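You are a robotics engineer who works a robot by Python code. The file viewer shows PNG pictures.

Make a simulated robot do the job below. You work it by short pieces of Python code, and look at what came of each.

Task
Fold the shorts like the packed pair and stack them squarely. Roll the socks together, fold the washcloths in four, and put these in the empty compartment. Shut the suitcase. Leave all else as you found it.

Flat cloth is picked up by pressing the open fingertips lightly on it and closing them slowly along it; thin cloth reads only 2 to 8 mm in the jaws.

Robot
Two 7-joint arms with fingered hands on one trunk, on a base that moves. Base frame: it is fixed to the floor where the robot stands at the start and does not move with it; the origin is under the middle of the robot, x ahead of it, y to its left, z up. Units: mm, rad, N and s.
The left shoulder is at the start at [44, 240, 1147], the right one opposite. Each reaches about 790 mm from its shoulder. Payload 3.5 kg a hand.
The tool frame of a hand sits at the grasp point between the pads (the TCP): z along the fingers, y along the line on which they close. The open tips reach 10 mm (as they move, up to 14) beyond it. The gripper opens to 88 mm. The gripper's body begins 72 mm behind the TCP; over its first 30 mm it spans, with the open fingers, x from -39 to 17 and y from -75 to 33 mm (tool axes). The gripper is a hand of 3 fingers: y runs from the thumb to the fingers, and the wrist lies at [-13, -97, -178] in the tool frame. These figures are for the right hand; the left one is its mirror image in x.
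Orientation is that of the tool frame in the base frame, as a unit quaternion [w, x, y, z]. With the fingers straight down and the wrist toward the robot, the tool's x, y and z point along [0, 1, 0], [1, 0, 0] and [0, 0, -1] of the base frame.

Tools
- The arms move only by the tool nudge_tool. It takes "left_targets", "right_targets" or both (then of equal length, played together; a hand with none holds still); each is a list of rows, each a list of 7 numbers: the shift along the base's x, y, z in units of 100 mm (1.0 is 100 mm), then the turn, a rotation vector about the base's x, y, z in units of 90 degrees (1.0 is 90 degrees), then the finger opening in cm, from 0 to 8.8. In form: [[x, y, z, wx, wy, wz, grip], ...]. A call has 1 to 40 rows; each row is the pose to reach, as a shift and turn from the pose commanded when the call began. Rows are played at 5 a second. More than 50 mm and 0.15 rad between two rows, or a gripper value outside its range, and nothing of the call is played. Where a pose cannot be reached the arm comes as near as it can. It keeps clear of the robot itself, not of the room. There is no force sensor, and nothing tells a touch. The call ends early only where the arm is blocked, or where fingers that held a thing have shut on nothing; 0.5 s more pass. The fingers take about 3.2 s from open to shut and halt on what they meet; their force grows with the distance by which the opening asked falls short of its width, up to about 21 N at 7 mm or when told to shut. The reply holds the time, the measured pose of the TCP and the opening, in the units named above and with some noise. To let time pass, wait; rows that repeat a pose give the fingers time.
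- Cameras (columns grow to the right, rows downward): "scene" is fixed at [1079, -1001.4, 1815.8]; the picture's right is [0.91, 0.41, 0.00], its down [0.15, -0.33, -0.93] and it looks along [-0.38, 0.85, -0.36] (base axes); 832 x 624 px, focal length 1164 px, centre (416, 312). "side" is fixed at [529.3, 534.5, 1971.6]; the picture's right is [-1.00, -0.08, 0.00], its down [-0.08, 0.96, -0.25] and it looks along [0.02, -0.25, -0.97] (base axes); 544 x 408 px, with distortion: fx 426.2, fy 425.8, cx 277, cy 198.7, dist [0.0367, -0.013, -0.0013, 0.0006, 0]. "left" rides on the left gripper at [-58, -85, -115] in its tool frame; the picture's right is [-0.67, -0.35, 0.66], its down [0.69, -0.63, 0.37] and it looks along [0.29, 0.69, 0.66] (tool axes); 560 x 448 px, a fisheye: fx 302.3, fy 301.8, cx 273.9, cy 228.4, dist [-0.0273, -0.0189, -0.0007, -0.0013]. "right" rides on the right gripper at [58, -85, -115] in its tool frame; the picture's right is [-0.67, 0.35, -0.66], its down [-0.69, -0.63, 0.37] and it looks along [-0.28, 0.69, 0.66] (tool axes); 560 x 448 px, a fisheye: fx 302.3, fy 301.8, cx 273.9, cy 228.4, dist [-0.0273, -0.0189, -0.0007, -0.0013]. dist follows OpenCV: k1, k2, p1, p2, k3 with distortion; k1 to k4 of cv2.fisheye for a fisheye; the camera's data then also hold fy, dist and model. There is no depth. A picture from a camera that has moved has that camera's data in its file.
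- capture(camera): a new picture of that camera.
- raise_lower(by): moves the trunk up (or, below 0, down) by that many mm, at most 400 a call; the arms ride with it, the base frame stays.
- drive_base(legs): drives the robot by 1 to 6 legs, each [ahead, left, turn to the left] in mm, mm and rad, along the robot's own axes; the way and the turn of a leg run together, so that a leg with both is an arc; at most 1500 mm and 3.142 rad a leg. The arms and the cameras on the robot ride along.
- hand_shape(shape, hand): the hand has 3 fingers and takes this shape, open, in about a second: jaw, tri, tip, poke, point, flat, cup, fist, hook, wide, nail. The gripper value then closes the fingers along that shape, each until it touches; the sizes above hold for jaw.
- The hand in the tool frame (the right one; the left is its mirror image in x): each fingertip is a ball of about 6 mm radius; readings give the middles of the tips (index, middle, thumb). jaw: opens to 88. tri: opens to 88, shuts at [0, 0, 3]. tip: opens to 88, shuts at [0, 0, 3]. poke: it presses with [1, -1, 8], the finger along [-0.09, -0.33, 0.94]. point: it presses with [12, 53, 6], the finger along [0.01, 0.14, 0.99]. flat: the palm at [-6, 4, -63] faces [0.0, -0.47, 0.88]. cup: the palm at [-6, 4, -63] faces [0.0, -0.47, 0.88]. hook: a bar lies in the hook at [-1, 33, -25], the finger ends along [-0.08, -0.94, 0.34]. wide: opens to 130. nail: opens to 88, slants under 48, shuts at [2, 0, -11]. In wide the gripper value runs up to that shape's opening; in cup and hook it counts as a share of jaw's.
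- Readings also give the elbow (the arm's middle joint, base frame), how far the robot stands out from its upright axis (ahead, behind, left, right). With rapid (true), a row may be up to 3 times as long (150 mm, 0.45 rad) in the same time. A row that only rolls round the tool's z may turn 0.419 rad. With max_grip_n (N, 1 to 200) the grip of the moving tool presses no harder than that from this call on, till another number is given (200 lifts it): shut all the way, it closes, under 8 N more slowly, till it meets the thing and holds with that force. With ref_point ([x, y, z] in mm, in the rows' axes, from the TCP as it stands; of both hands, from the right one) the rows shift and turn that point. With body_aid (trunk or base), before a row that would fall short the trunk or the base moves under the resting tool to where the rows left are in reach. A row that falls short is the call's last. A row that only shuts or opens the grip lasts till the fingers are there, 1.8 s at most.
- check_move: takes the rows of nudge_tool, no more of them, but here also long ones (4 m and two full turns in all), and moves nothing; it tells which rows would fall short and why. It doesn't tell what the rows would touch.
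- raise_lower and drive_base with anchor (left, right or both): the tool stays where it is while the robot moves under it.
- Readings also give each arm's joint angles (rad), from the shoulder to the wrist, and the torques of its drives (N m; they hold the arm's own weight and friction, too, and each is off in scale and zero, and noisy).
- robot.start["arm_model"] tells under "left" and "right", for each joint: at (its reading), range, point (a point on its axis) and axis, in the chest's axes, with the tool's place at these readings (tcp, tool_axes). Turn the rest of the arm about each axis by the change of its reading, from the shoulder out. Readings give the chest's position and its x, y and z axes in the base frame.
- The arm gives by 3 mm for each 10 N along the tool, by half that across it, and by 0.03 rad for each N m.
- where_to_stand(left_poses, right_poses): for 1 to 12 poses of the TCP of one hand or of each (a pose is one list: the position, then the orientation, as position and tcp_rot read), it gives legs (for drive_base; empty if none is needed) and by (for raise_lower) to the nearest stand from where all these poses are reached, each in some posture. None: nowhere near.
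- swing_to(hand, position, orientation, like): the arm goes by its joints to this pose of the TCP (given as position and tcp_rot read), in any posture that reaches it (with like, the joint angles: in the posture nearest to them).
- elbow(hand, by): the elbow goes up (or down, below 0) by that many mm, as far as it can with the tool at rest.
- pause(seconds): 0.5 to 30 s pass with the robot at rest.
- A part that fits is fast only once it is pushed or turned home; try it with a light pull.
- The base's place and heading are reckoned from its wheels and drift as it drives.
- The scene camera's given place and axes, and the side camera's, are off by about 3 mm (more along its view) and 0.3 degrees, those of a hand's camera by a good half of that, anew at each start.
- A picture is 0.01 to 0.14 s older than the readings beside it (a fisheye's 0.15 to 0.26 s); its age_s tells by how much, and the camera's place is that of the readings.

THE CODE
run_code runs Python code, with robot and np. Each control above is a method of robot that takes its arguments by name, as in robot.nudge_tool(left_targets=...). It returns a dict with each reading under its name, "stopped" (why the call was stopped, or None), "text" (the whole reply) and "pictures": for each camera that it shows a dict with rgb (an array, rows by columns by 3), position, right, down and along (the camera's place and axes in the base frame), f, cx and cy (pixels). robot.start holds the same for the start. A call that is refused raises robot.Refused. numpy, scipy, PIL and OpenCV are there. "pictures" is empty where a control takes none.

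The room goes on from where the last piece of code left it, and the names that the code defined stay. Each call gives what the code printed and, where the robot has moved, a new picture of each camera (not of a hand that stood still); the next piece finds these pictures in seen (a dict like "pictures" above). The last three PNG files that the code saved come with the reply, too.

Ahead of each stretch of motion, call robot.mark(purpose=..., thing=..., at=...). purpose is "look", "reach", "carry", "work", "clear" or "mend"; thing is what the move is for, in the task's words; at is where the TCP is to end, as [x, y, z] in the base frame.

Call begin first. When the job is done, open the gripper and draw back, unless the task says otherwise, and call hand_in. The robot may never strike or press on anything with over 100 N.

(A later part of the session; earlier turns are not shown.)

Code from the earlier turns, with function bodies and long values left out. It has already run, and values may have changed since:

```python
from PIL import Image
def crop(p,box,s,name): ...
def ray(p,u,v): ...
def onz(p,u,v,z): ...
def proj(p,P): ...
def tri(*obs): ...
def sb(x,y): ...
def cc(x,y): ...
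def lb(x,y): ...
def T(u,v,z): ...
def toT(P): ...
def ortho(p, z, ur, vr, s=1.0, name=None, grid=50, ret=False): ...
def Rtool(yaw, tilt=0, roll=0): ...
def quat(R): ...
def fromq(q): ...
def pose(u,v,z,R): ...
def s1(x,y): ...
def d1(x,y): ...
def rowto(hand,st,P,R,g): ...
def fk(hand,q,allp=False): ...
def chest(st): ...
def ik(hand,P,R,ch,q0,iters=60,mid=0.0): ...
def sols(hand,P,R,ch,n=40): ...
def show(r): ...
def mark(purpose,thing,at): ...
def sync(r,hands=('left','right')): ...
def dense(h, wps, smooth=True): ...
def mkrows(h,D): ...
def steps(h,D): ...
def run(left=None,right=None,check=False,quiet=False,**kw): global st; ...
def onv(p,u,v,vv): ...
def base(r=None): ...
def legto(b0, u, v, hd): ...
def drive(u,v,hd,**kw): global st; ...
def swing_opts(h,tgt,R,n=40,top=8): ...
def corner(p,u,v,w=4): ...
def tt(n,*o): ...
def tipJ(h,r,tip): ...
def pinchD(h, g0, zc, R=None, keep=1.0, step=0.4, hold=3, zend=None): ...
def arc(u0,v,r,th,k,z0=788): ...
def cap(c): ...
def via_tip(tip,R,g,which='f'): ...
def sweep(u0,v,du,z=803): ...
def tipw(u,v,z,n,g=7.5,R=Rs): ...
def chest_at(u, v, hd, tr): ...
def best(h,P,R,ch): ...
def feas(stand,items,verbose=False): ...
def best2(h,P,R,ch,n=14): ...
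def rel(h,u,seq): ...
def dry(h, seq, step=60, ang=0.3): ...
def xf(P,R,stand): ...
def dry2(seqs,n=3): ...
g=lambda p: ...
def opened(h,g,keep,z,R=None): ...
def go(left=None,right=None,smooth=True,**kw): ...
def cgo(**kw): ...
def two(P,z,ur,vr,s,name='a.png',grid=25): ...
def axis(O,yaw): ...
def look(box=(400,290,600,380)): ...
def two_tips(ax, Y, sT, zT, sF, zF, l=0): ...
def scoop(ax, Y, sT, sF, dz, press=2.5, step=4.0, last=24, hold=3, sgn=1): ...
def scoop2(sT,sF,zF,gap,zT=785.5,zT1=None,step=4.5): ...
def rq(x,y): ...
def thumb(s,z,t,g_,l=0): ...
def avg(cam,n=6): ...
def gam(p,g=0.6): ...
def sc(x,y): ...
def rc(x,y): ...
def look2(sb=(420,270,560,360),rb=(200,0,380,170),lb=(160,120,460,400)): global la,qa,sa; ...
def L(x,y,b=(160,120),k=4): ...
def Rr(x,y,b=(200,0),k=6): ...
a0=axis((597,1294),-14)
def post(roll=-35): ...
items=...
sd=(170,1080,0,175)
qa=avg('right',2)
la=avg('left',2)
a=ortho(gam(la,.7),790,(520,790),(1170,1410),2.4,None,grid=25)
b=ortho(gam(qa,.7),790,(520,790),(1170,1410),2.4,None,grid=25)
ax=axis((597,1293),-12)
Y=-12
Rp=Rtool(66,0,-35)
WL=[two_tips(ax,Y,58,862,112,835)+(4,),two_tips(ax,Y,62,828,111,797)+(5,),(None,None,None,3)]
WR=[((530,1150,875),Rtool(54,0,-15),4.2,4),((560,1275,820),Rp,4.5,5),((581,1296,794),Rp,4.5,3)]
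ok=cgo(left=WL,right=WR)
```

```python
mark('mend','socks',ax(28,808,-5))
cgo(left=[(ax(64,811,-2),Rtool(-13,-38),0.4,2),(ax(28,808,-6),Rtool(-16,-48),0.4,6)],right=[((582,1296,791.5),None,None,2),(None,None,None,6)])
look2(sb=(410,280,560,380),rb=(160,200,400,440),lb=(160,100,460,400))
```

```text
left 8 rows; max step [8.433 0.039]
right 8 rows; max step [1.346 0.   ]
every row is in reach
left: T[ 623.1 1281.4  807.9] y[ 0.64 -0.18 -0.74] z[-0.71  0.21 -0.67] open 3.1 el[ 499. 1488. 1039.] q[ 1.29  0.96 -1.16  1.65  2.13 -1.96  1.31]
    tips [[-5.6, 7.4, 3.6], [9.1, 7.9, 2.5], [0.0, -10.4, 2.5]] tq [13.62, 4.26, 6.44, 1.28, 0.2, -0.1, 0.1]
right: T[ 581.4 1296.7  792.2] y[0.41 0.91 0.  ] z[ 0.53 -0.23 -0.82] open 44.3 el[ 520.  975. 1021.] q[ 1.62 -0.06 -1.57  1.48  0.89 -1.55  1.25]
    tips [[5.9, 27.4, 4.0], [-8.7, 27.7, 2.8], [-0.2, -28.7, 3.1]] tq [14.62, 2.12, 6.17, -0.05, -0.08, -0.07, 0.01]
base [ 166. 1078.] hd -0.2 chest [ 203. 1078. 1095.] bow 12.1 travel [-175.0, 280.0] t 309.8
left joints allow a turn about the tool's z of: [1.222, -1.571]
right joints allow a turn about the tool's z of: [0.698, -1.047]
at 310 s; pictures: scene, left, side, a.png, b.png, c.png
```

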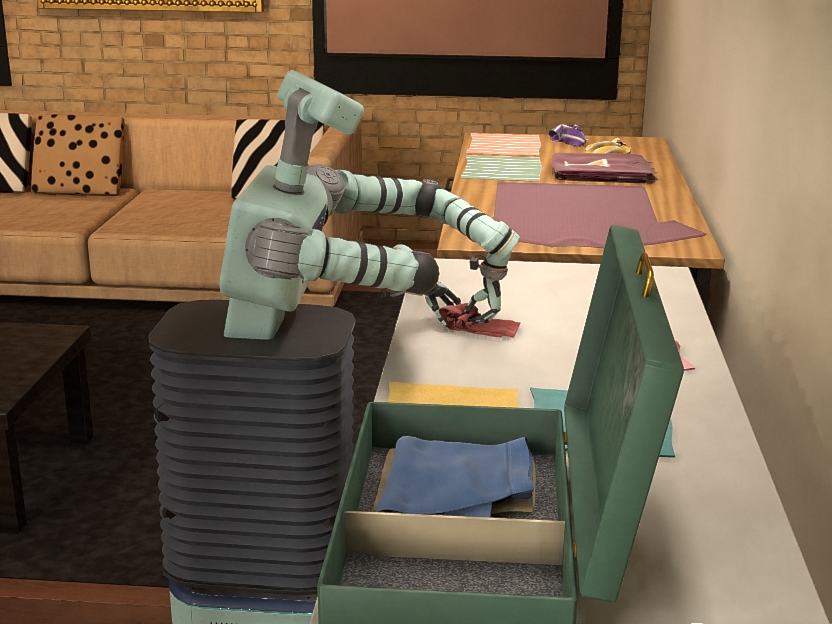

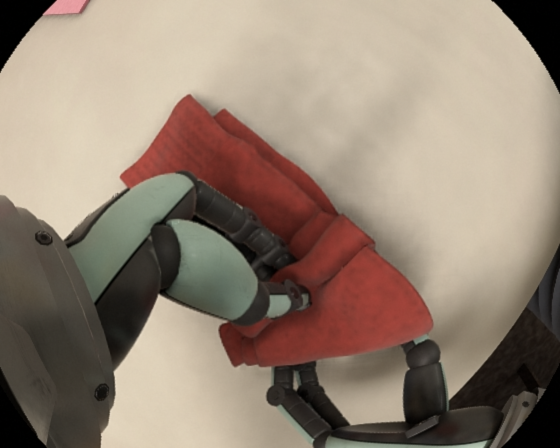

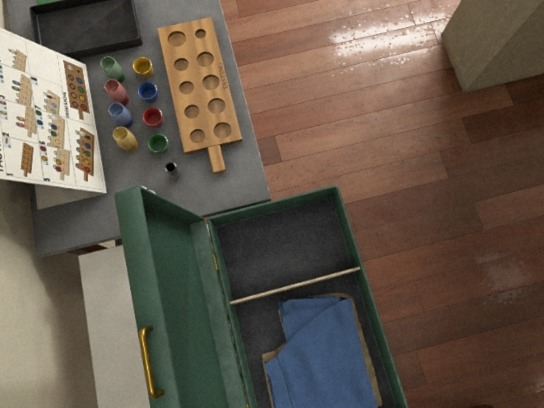

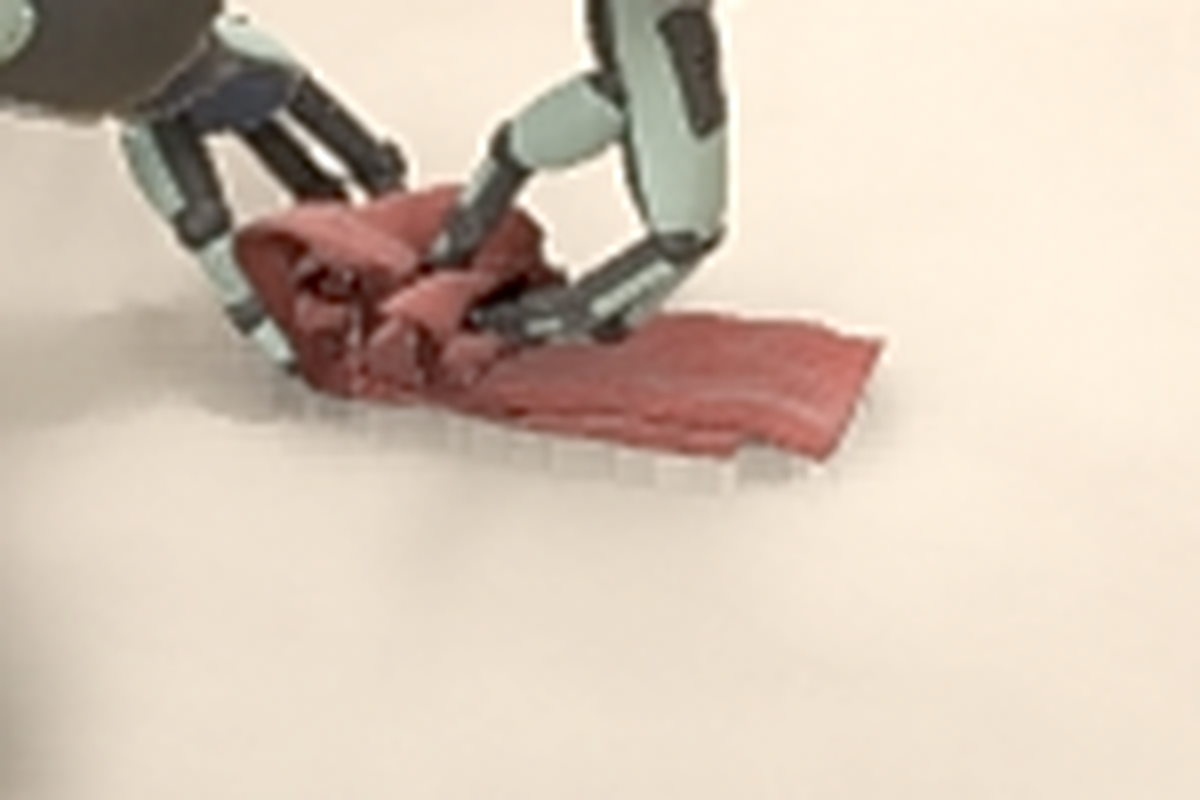

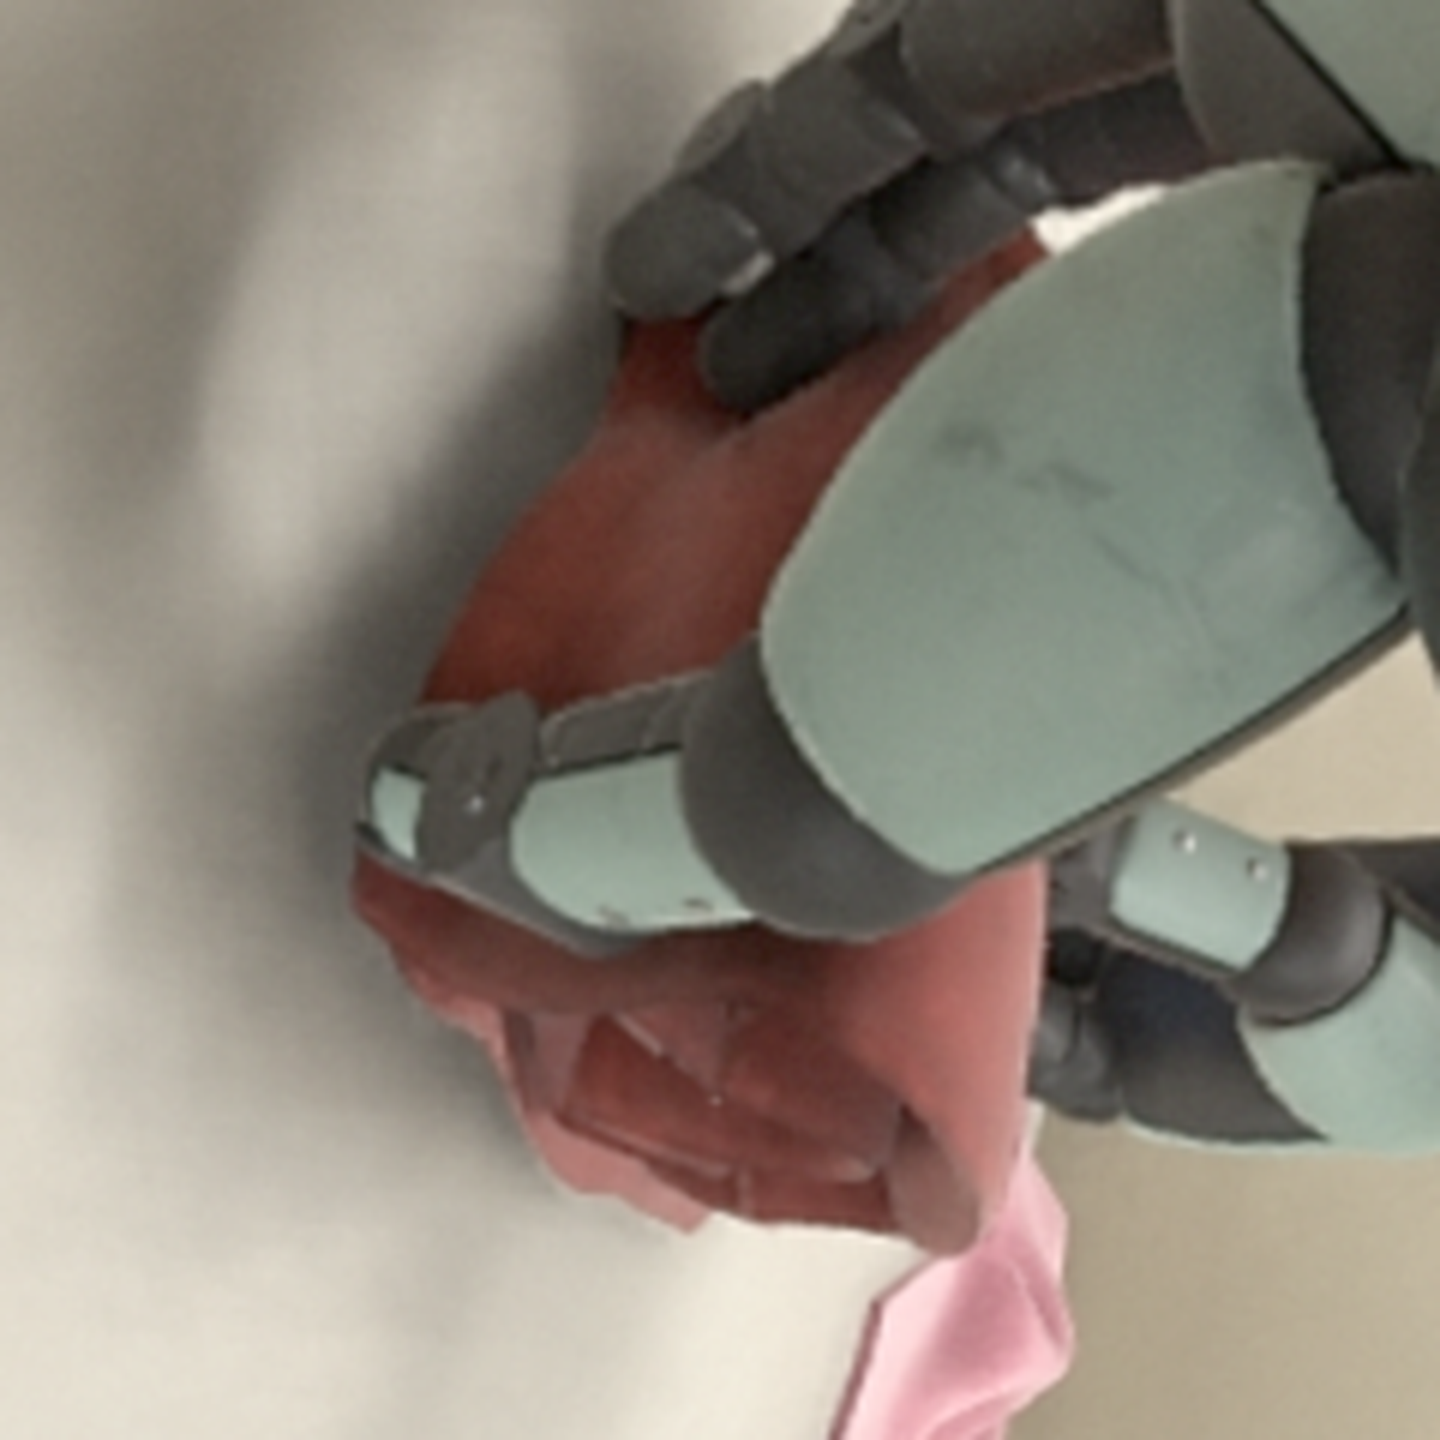

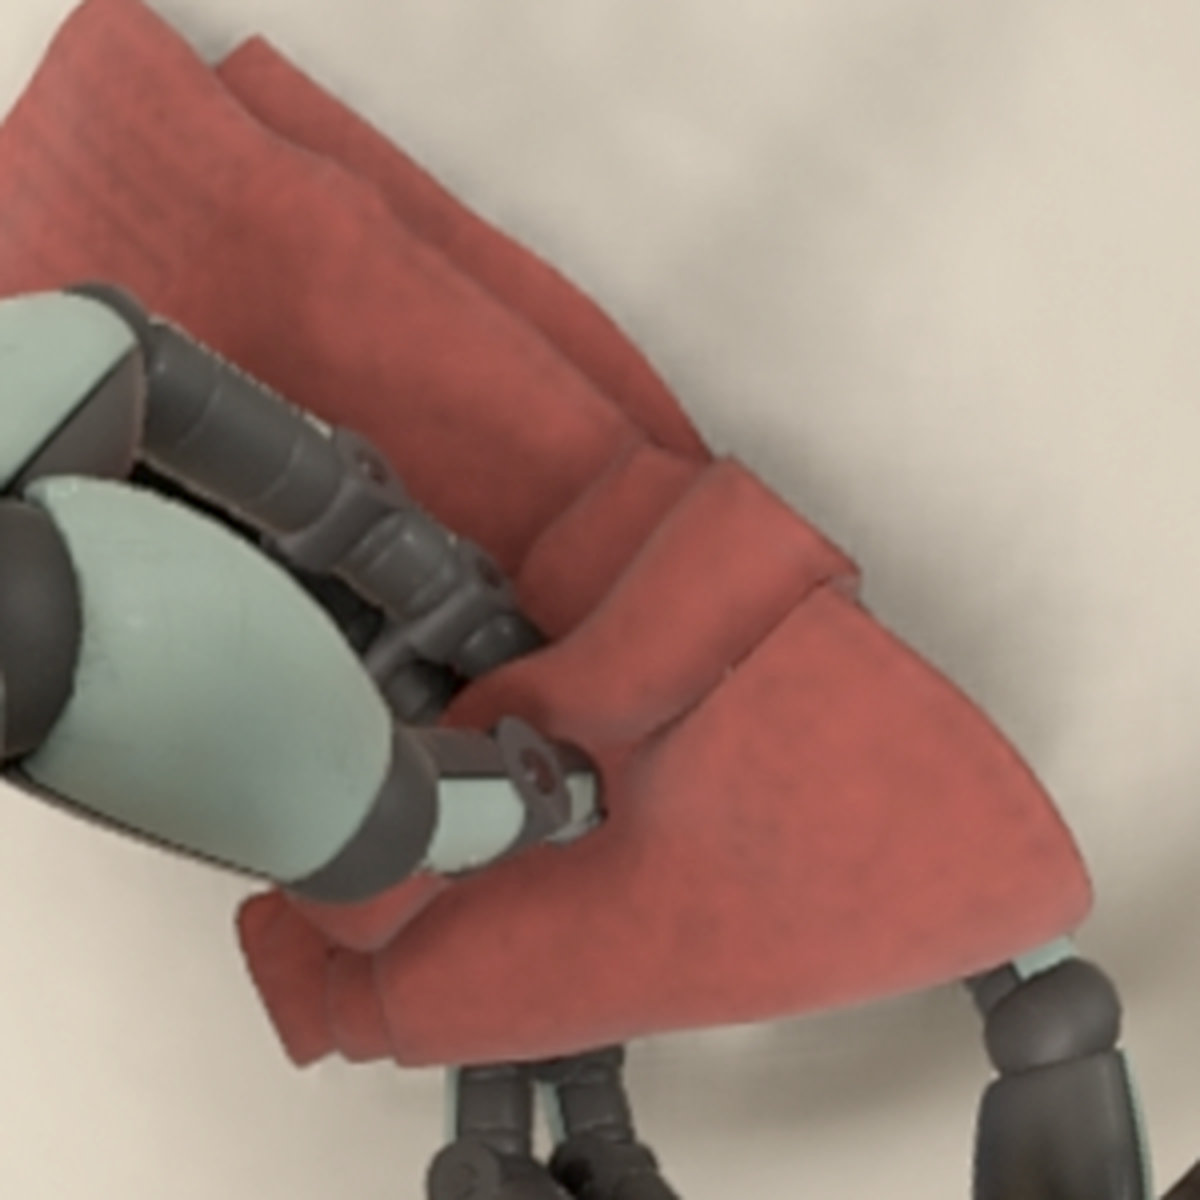

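```python
ax=axis((623,1281),-16);Y=-16
mark('clear','socks',ax(75,850))
cgo(left=[two_tips(ax,Y,-4,820,20,797)+(3,),two_tips(ax,Y,14,842,46,815)+(3,),two_tips(ax,Y,45,858,112,845)+(4,)])
look2(sb=(410,280,560,380),rb=(160,200,400,440),lb=(200,140,520,420))
a=ortho(gam(la,.7),786,(540,790),(1170,1390),2.6,None,grid=25);b=ortho(gam(la,.7),815,(540,790),(1170,1390),2.6,None,grid=25)
Image.fromarray(np.hstack([a,b])).save('b.png')
```

```text
left 10 rows; max step [17.455  0.127]
every row is in reach
left: T[ 699.  1259.6  853.7] y[ 0.94 -0.27 -0.19] z[-0.19  0.05 -0.98] open 58.3 el[ 470. 1520. 1029.] q[ 1.14  1.05 -0.88  1.91  1.52 -1.59  1.25]
    tips [[-4.8, 33.9, 3.2], [9.0, 33.3, 3.3], [-0.4, -35.5, 3.1]] tq [12.87, 5.02, 7.34, 1.18, -0.1, -0.02, 0.15]
right: T[ 582.1 1296.7  791.9] y[0.41 0.91 0.  ] z[ 0.53 -0.23 -0.82] open 44.8 el[ 521.  975. 1020.] q[ 1.62 -0.06 -1.57  1.48  0.89 -1.55  1.25]
    tips [[5.3, 28.5, 3.3], [-8.7, 27.7, 2.8], [-0.2, -28.7, 3.1]] tq [13.47, 0.29, 6.07, -0.08, 0.08, 0.09, -0.05]
base [ 166. 1078.] hd -0.2 chest [ 203. 1078. 1094.] bow 12.1 travel [-175.0, 280.0] t 312.6
left joints allow a turn about the tool's z of: [1.92, -1.92]
at 313 s; pictures: scene, left, side, a.png, c.png, b.png
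```

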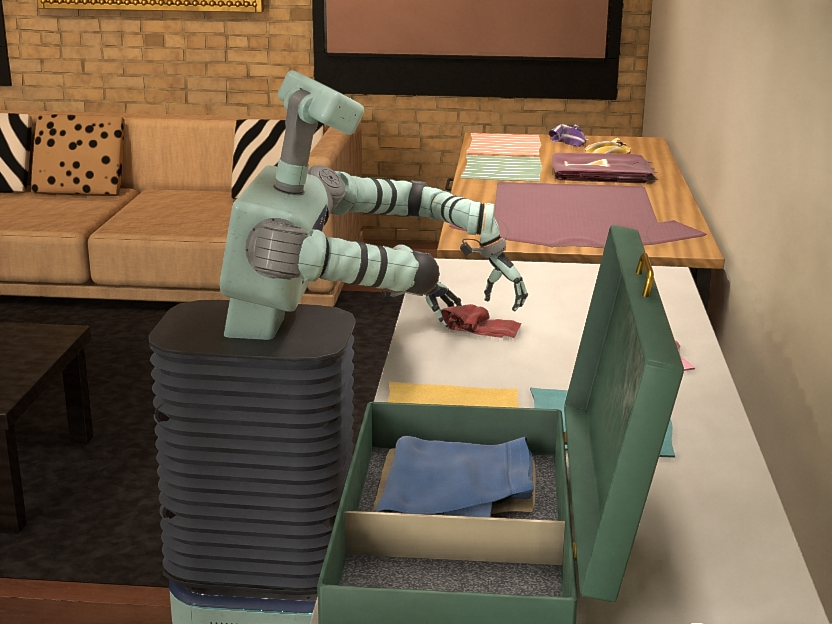

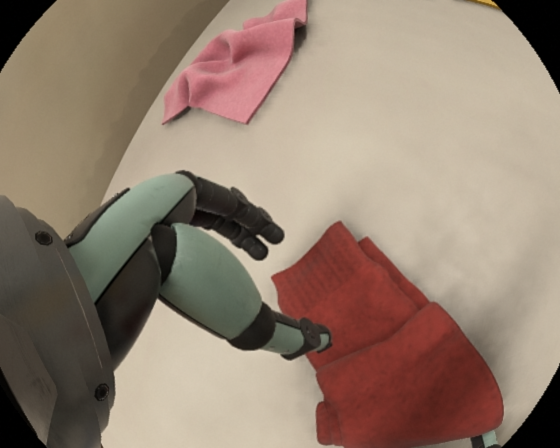

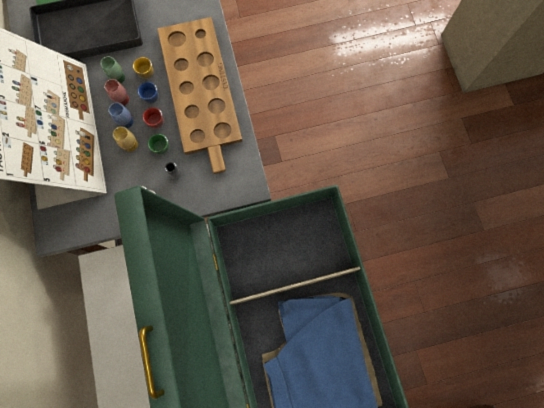

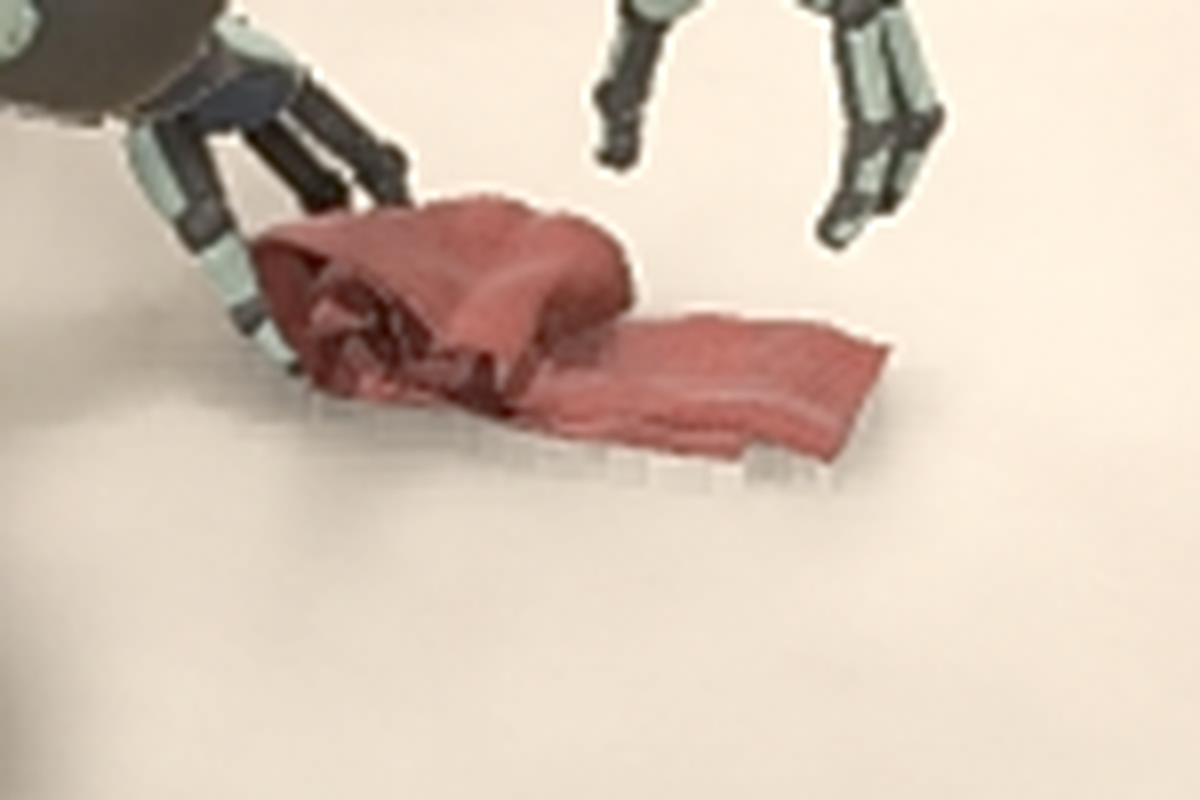

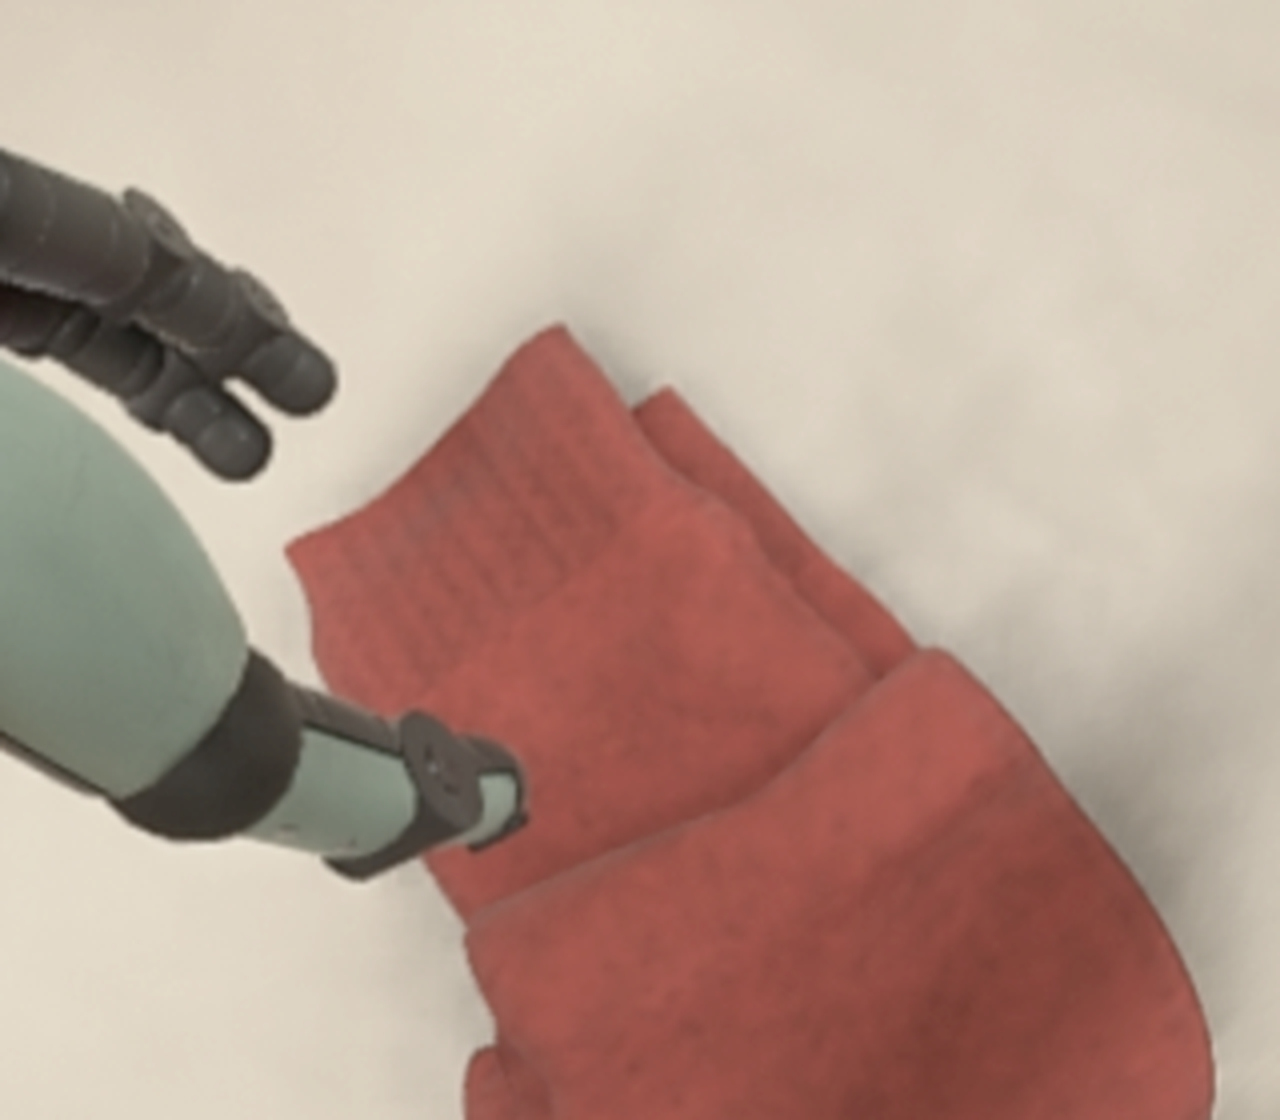

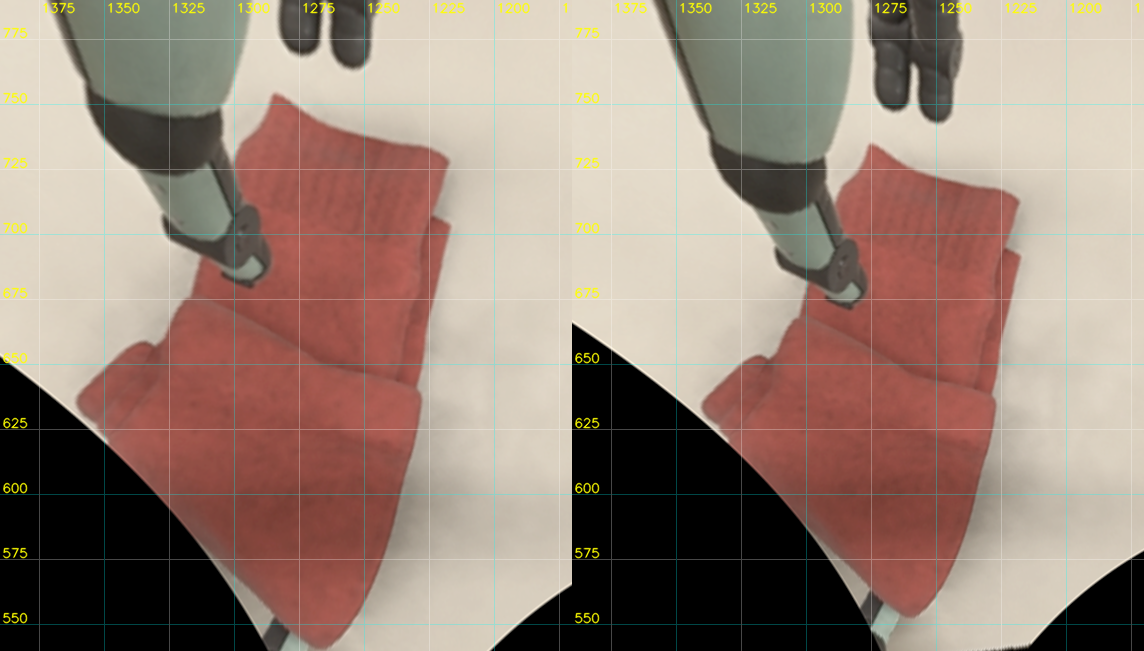

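```python
ax=axis((652,1270),-12);Y=-12
mark('work','socks',ax(43,789))
WL=[two_tips(ax,Y,34,822,102,812)+(3,),two_tips(ax,Y,33,792,102,782.5)+(3,)]
ok=cgo(left=WL)
if ok:
    D=[two_tips(ax,Y,33,792,102-49*f,782.5+2*f**4) for f in np.linspace(0,1,13)[1:]]
    D+=[(D[-1][0]+[-1.5,0,1],D[-1][1],0.0)]*3
    DR=dense('right',[((560,1290,806),None,None,3),((530,1200,865),Rtool(58,0,-18),4.0,6),((550,1080,890),Rtool(62,0,0),4.0,6)])
    r=run(D,DR,check=True)
    if 'every row' in r['text']: run(D,DR)
look2(sb=(410,280,560,380),rb=(140,30,350,210),lb=(200,140,520,420))
```

```text
left 6 rows; max step [17.247  0.028]
every row is in reach
left: T[ 718.7 1256.2  793.8] y[ 0.97 -0.21 -0.13] z[-0.12  0.03 -0.99] open 58.1 el[ 466. 1506.  989.] q[ 1.04  0.96 -0.92  1.82  1.26 -1.46  1.26]
    tips [[-5.6, 33.4, 2.6], [9.5, 32.9, 2.7], [-0.4, -35.5, 3.1]] tq [8.32, 3.8, 3.73, 0.89, 0.08, -0.01, 0.07]
right: T[ 581.  1296.6  792.2] y[0.41 0.91 0.  ] z[ 0.53 -0.23 -0.82] open 45.0 el[ 520.  975. 1020.] q[ 1.62 -0.06 -1.57  1.48  0.89 -1.55  1.24]
    tips [[4.1, 29.3, 4.5], [-8.7, 27.7, 2.8], [-0.2, -28.7, 3.1]] tq [14.35, 1.42, 6.15, -0.29, -0.06, -0.05, -0.06]
base [ 166. 1078.] hd -0.2 chest [ 201. 1078. 1094.] bow 12.0 travel [-175.0, 280.0] t 314.4
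left joints allow a turn about the tool's z of: [2.443, -1.222]
left 15 rows; max step [2.016 0.035]
right 15 rows; max step [27.44   0.055]
every row is in reach
left: T[ 693.8 1261.3  792.2] y[ 0.92 -0.2  -0.35] z[-0.34  0.07 -0.94] open 5.8 el[ 478. 1499. 1005.] q[ 1.12  0.95 -0.96  1.75  1.55 -1.62  1.26]
    tips [[-4.8, 7.4, 2.4], [8.8, 9.7, 2.0], [0.4, -4.3, 0.0]] tq [12.25, 5.08, 6.24, 1.51, -0.06, -0.03, 0.06]
right: T[ 549.7 1080.8  890. ] y[0.47 0.88 0.  ] z[ 0.  0. -1.] open 40.1 el[ 524.  703. 1047.] q[ 1.38  0.85 -1.13  2.3   1.4  -1.36  1.08]
    tips [[5.2, 26.3, 4.1], [-8.7, 26.3, 3.3], [0.2, -27.1, 3.4]] tq [15.5, 2.9, 7.0, -0.3, -0.08, 0.14, 0.0]
base [ 166. 1078.] hd -0.2 chest [ 203. 1077. 1094.] bow 12.1 travel [-175.0, 280.0] t 318.7
left joints allow a turn about the tool's z of: [2.094, -1.92]
right joints allow a turn about the tool's z of: [1.222, -2.094]
at 320 s; pictures: scene, right, left, side, a.png, b.png, c.png
```

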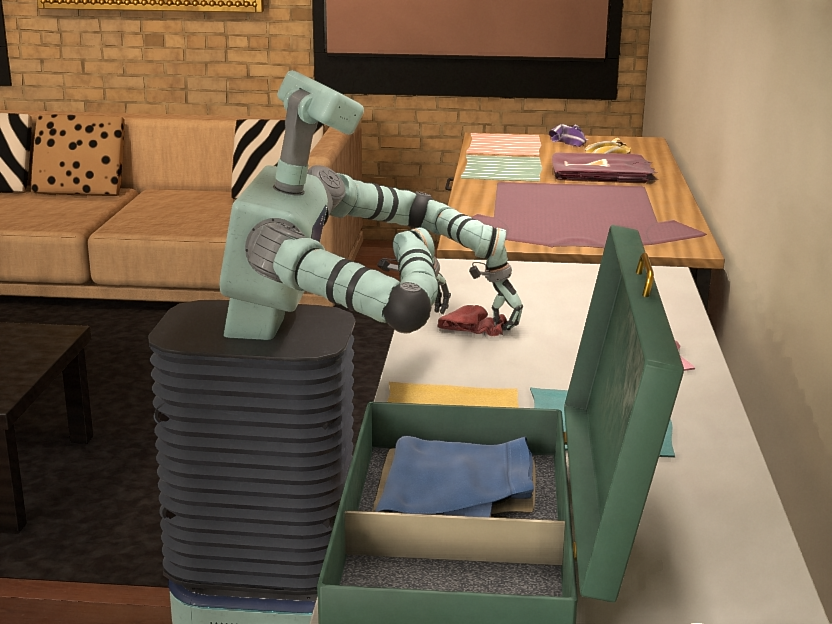

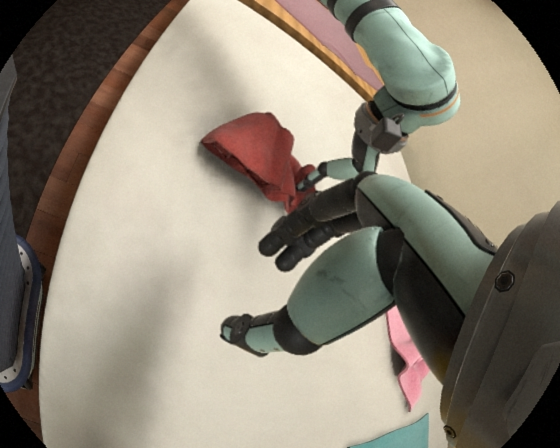

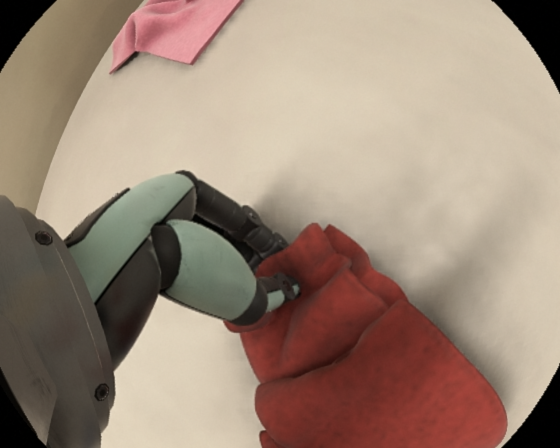

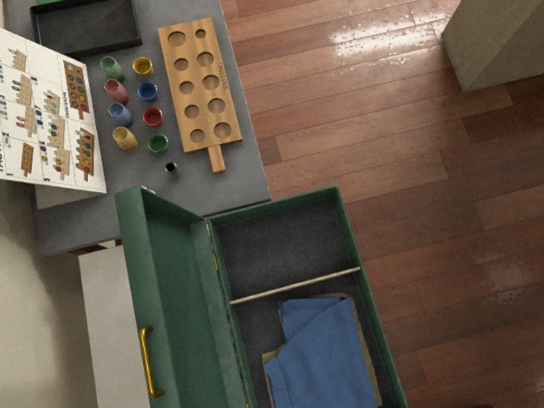

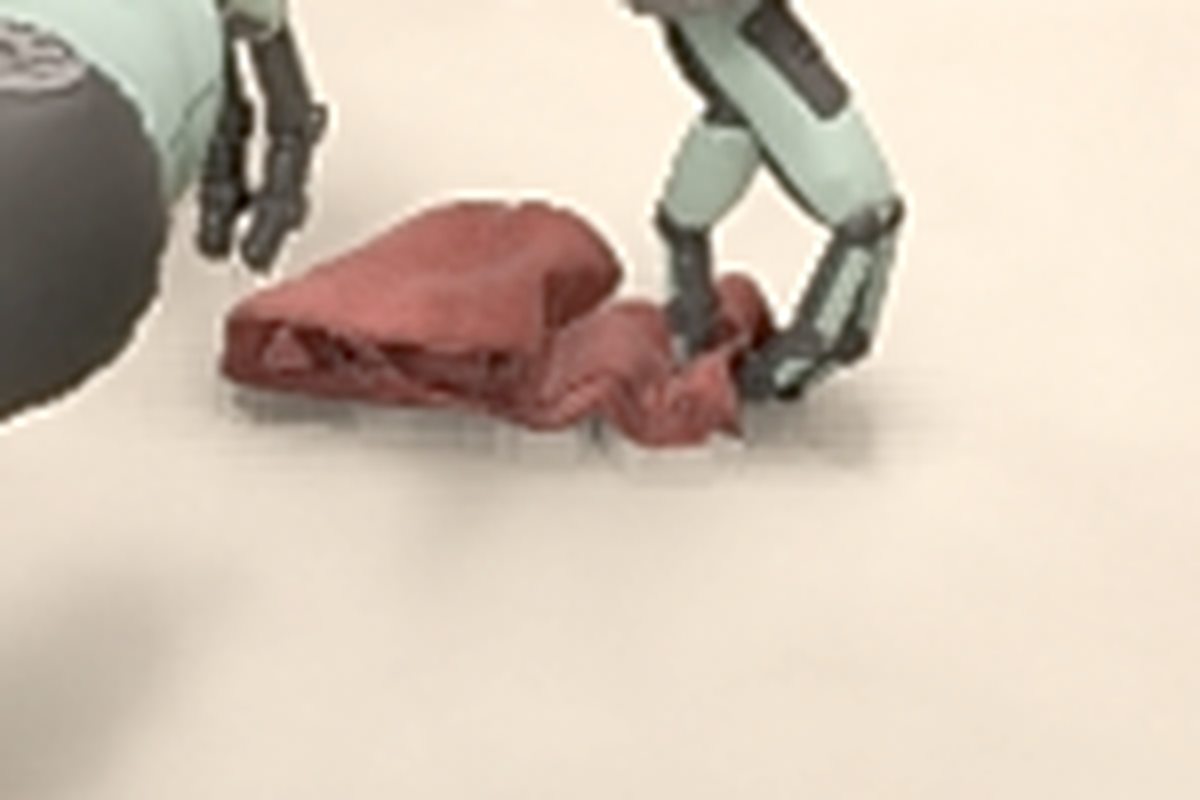

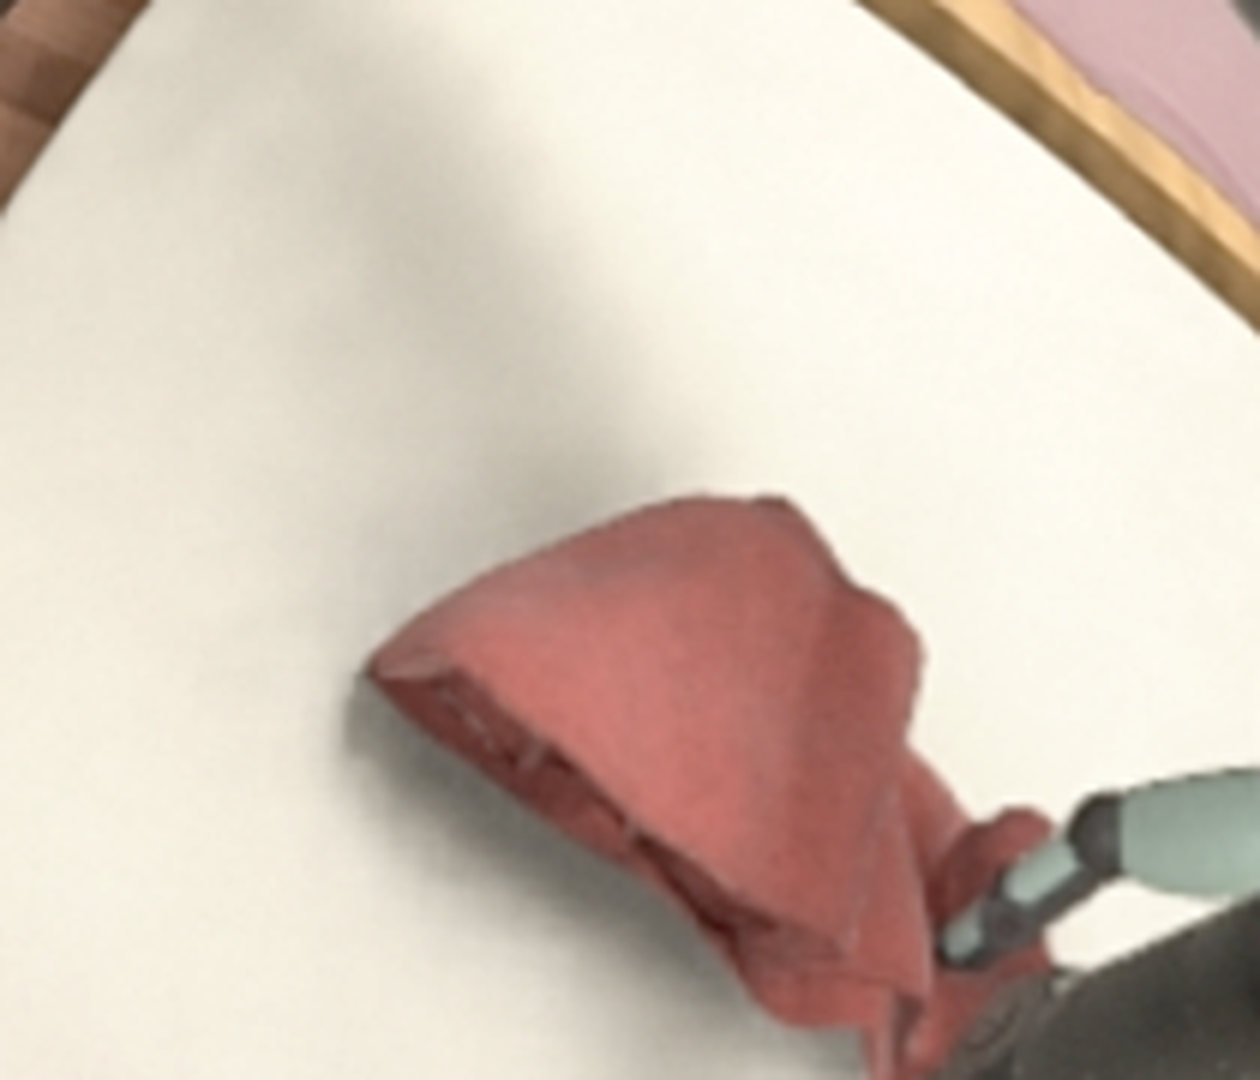

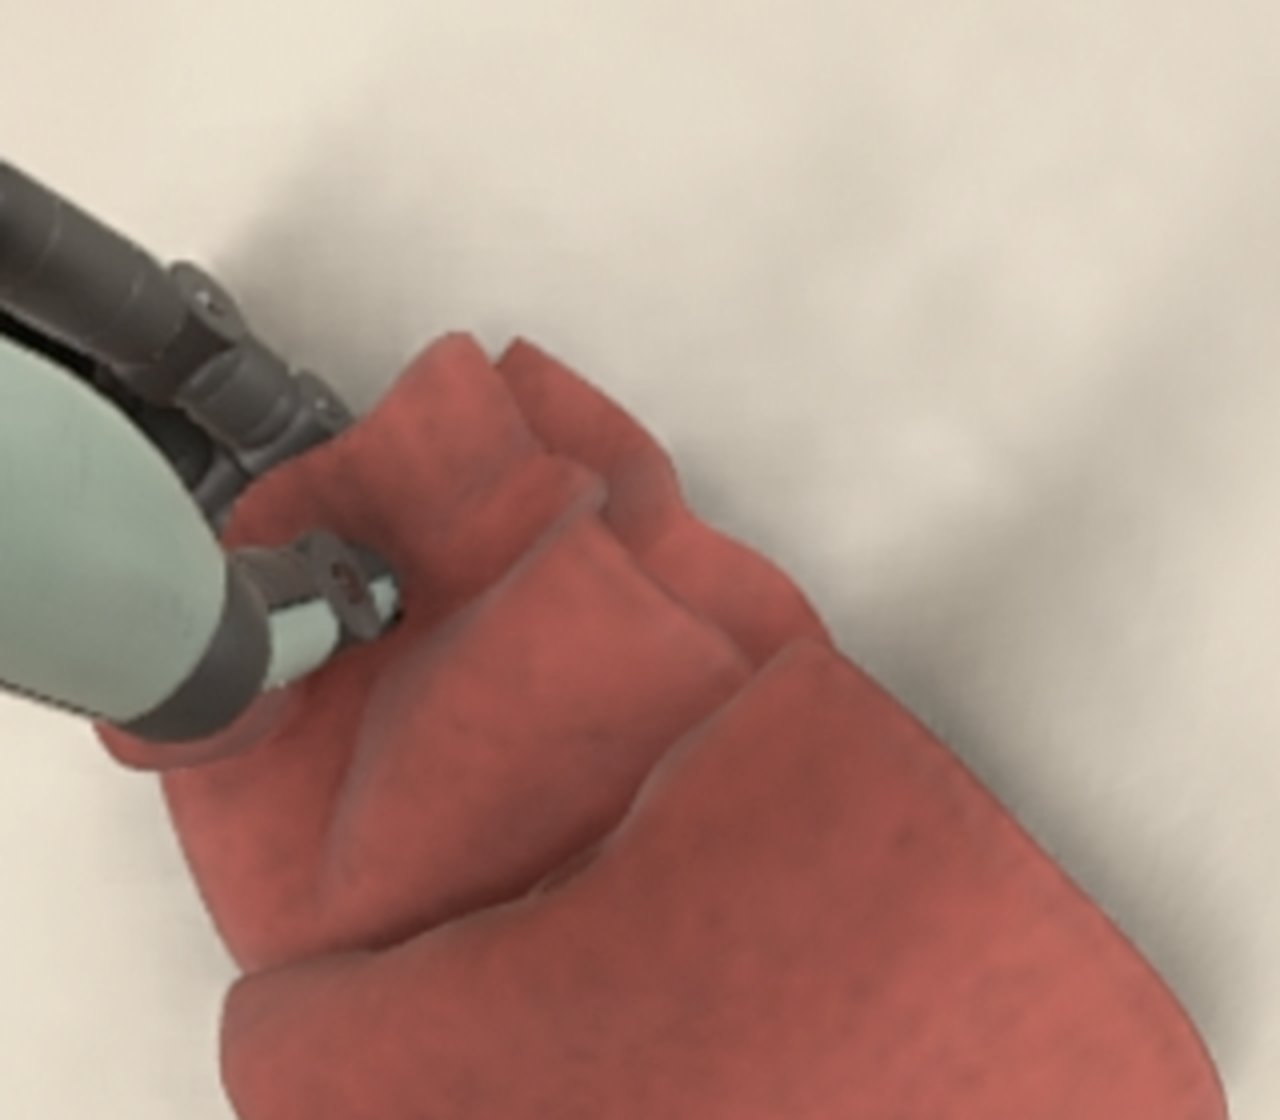

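```python
mark('work','socks',ax(-30,840))
cgo(left=[(ax(34,812),Rtool(Y,-12),0,3),(ax(8,836),Rtool(-15,10),0,4),(ax(-30,842,3),Rtool(-20,34),0,4)])
look2(sb=(410,280,560,380),rb=(170,60,350,210),lb=(180,140,500,420))
```

```text
left 11 rows; max step [12.766  0.107]
every row is in reach
left: T[ 622.7 1280.   841.7] y[ 0.78 -0.28  0.56] z[ 0.53 -0.19 -0.83] open 5.2 el[ 297. 1591.  970.] q[ 0.28  1.23 -0.6   2.42  0.03 -0.87  1.52]
    tips [[-4.8, 7.4, 2.4], [10.4, 9.3, 3.2], [1.6, -3.1, -0.2]] tq [5.59, 5.96, 5.12, 3.6, -0.39, 0.0, 0.09]
right: T[ 549.7 1081.   890.2] y[0.47 0.88 0.  ] z[-0.  0. -1.] open 40.1 el[ 524.  703. 1047.] q[ 1.38  0.85 -1.13  2.3   1.41 -1.36  1.08]
    tips [[5.2, 26.3, 4.1], [-8.7, 26.3, 3.3], [0.2, -27.1, 3.4]] tq [15.45, 2.9, 6.65, -0.25, -0.14, 0.2, -0.02]
base [ 166. 1078.] hd -0.2 chest [ 202. 1077. 1094.] bow 12.1 travel [-175.0, 280.0] t 322.8
left joints allow a turn about the tool's z of: [4.712, -1.745]
at 323 s; pictures: scene, left, side, a.png, b.png, c.png
```

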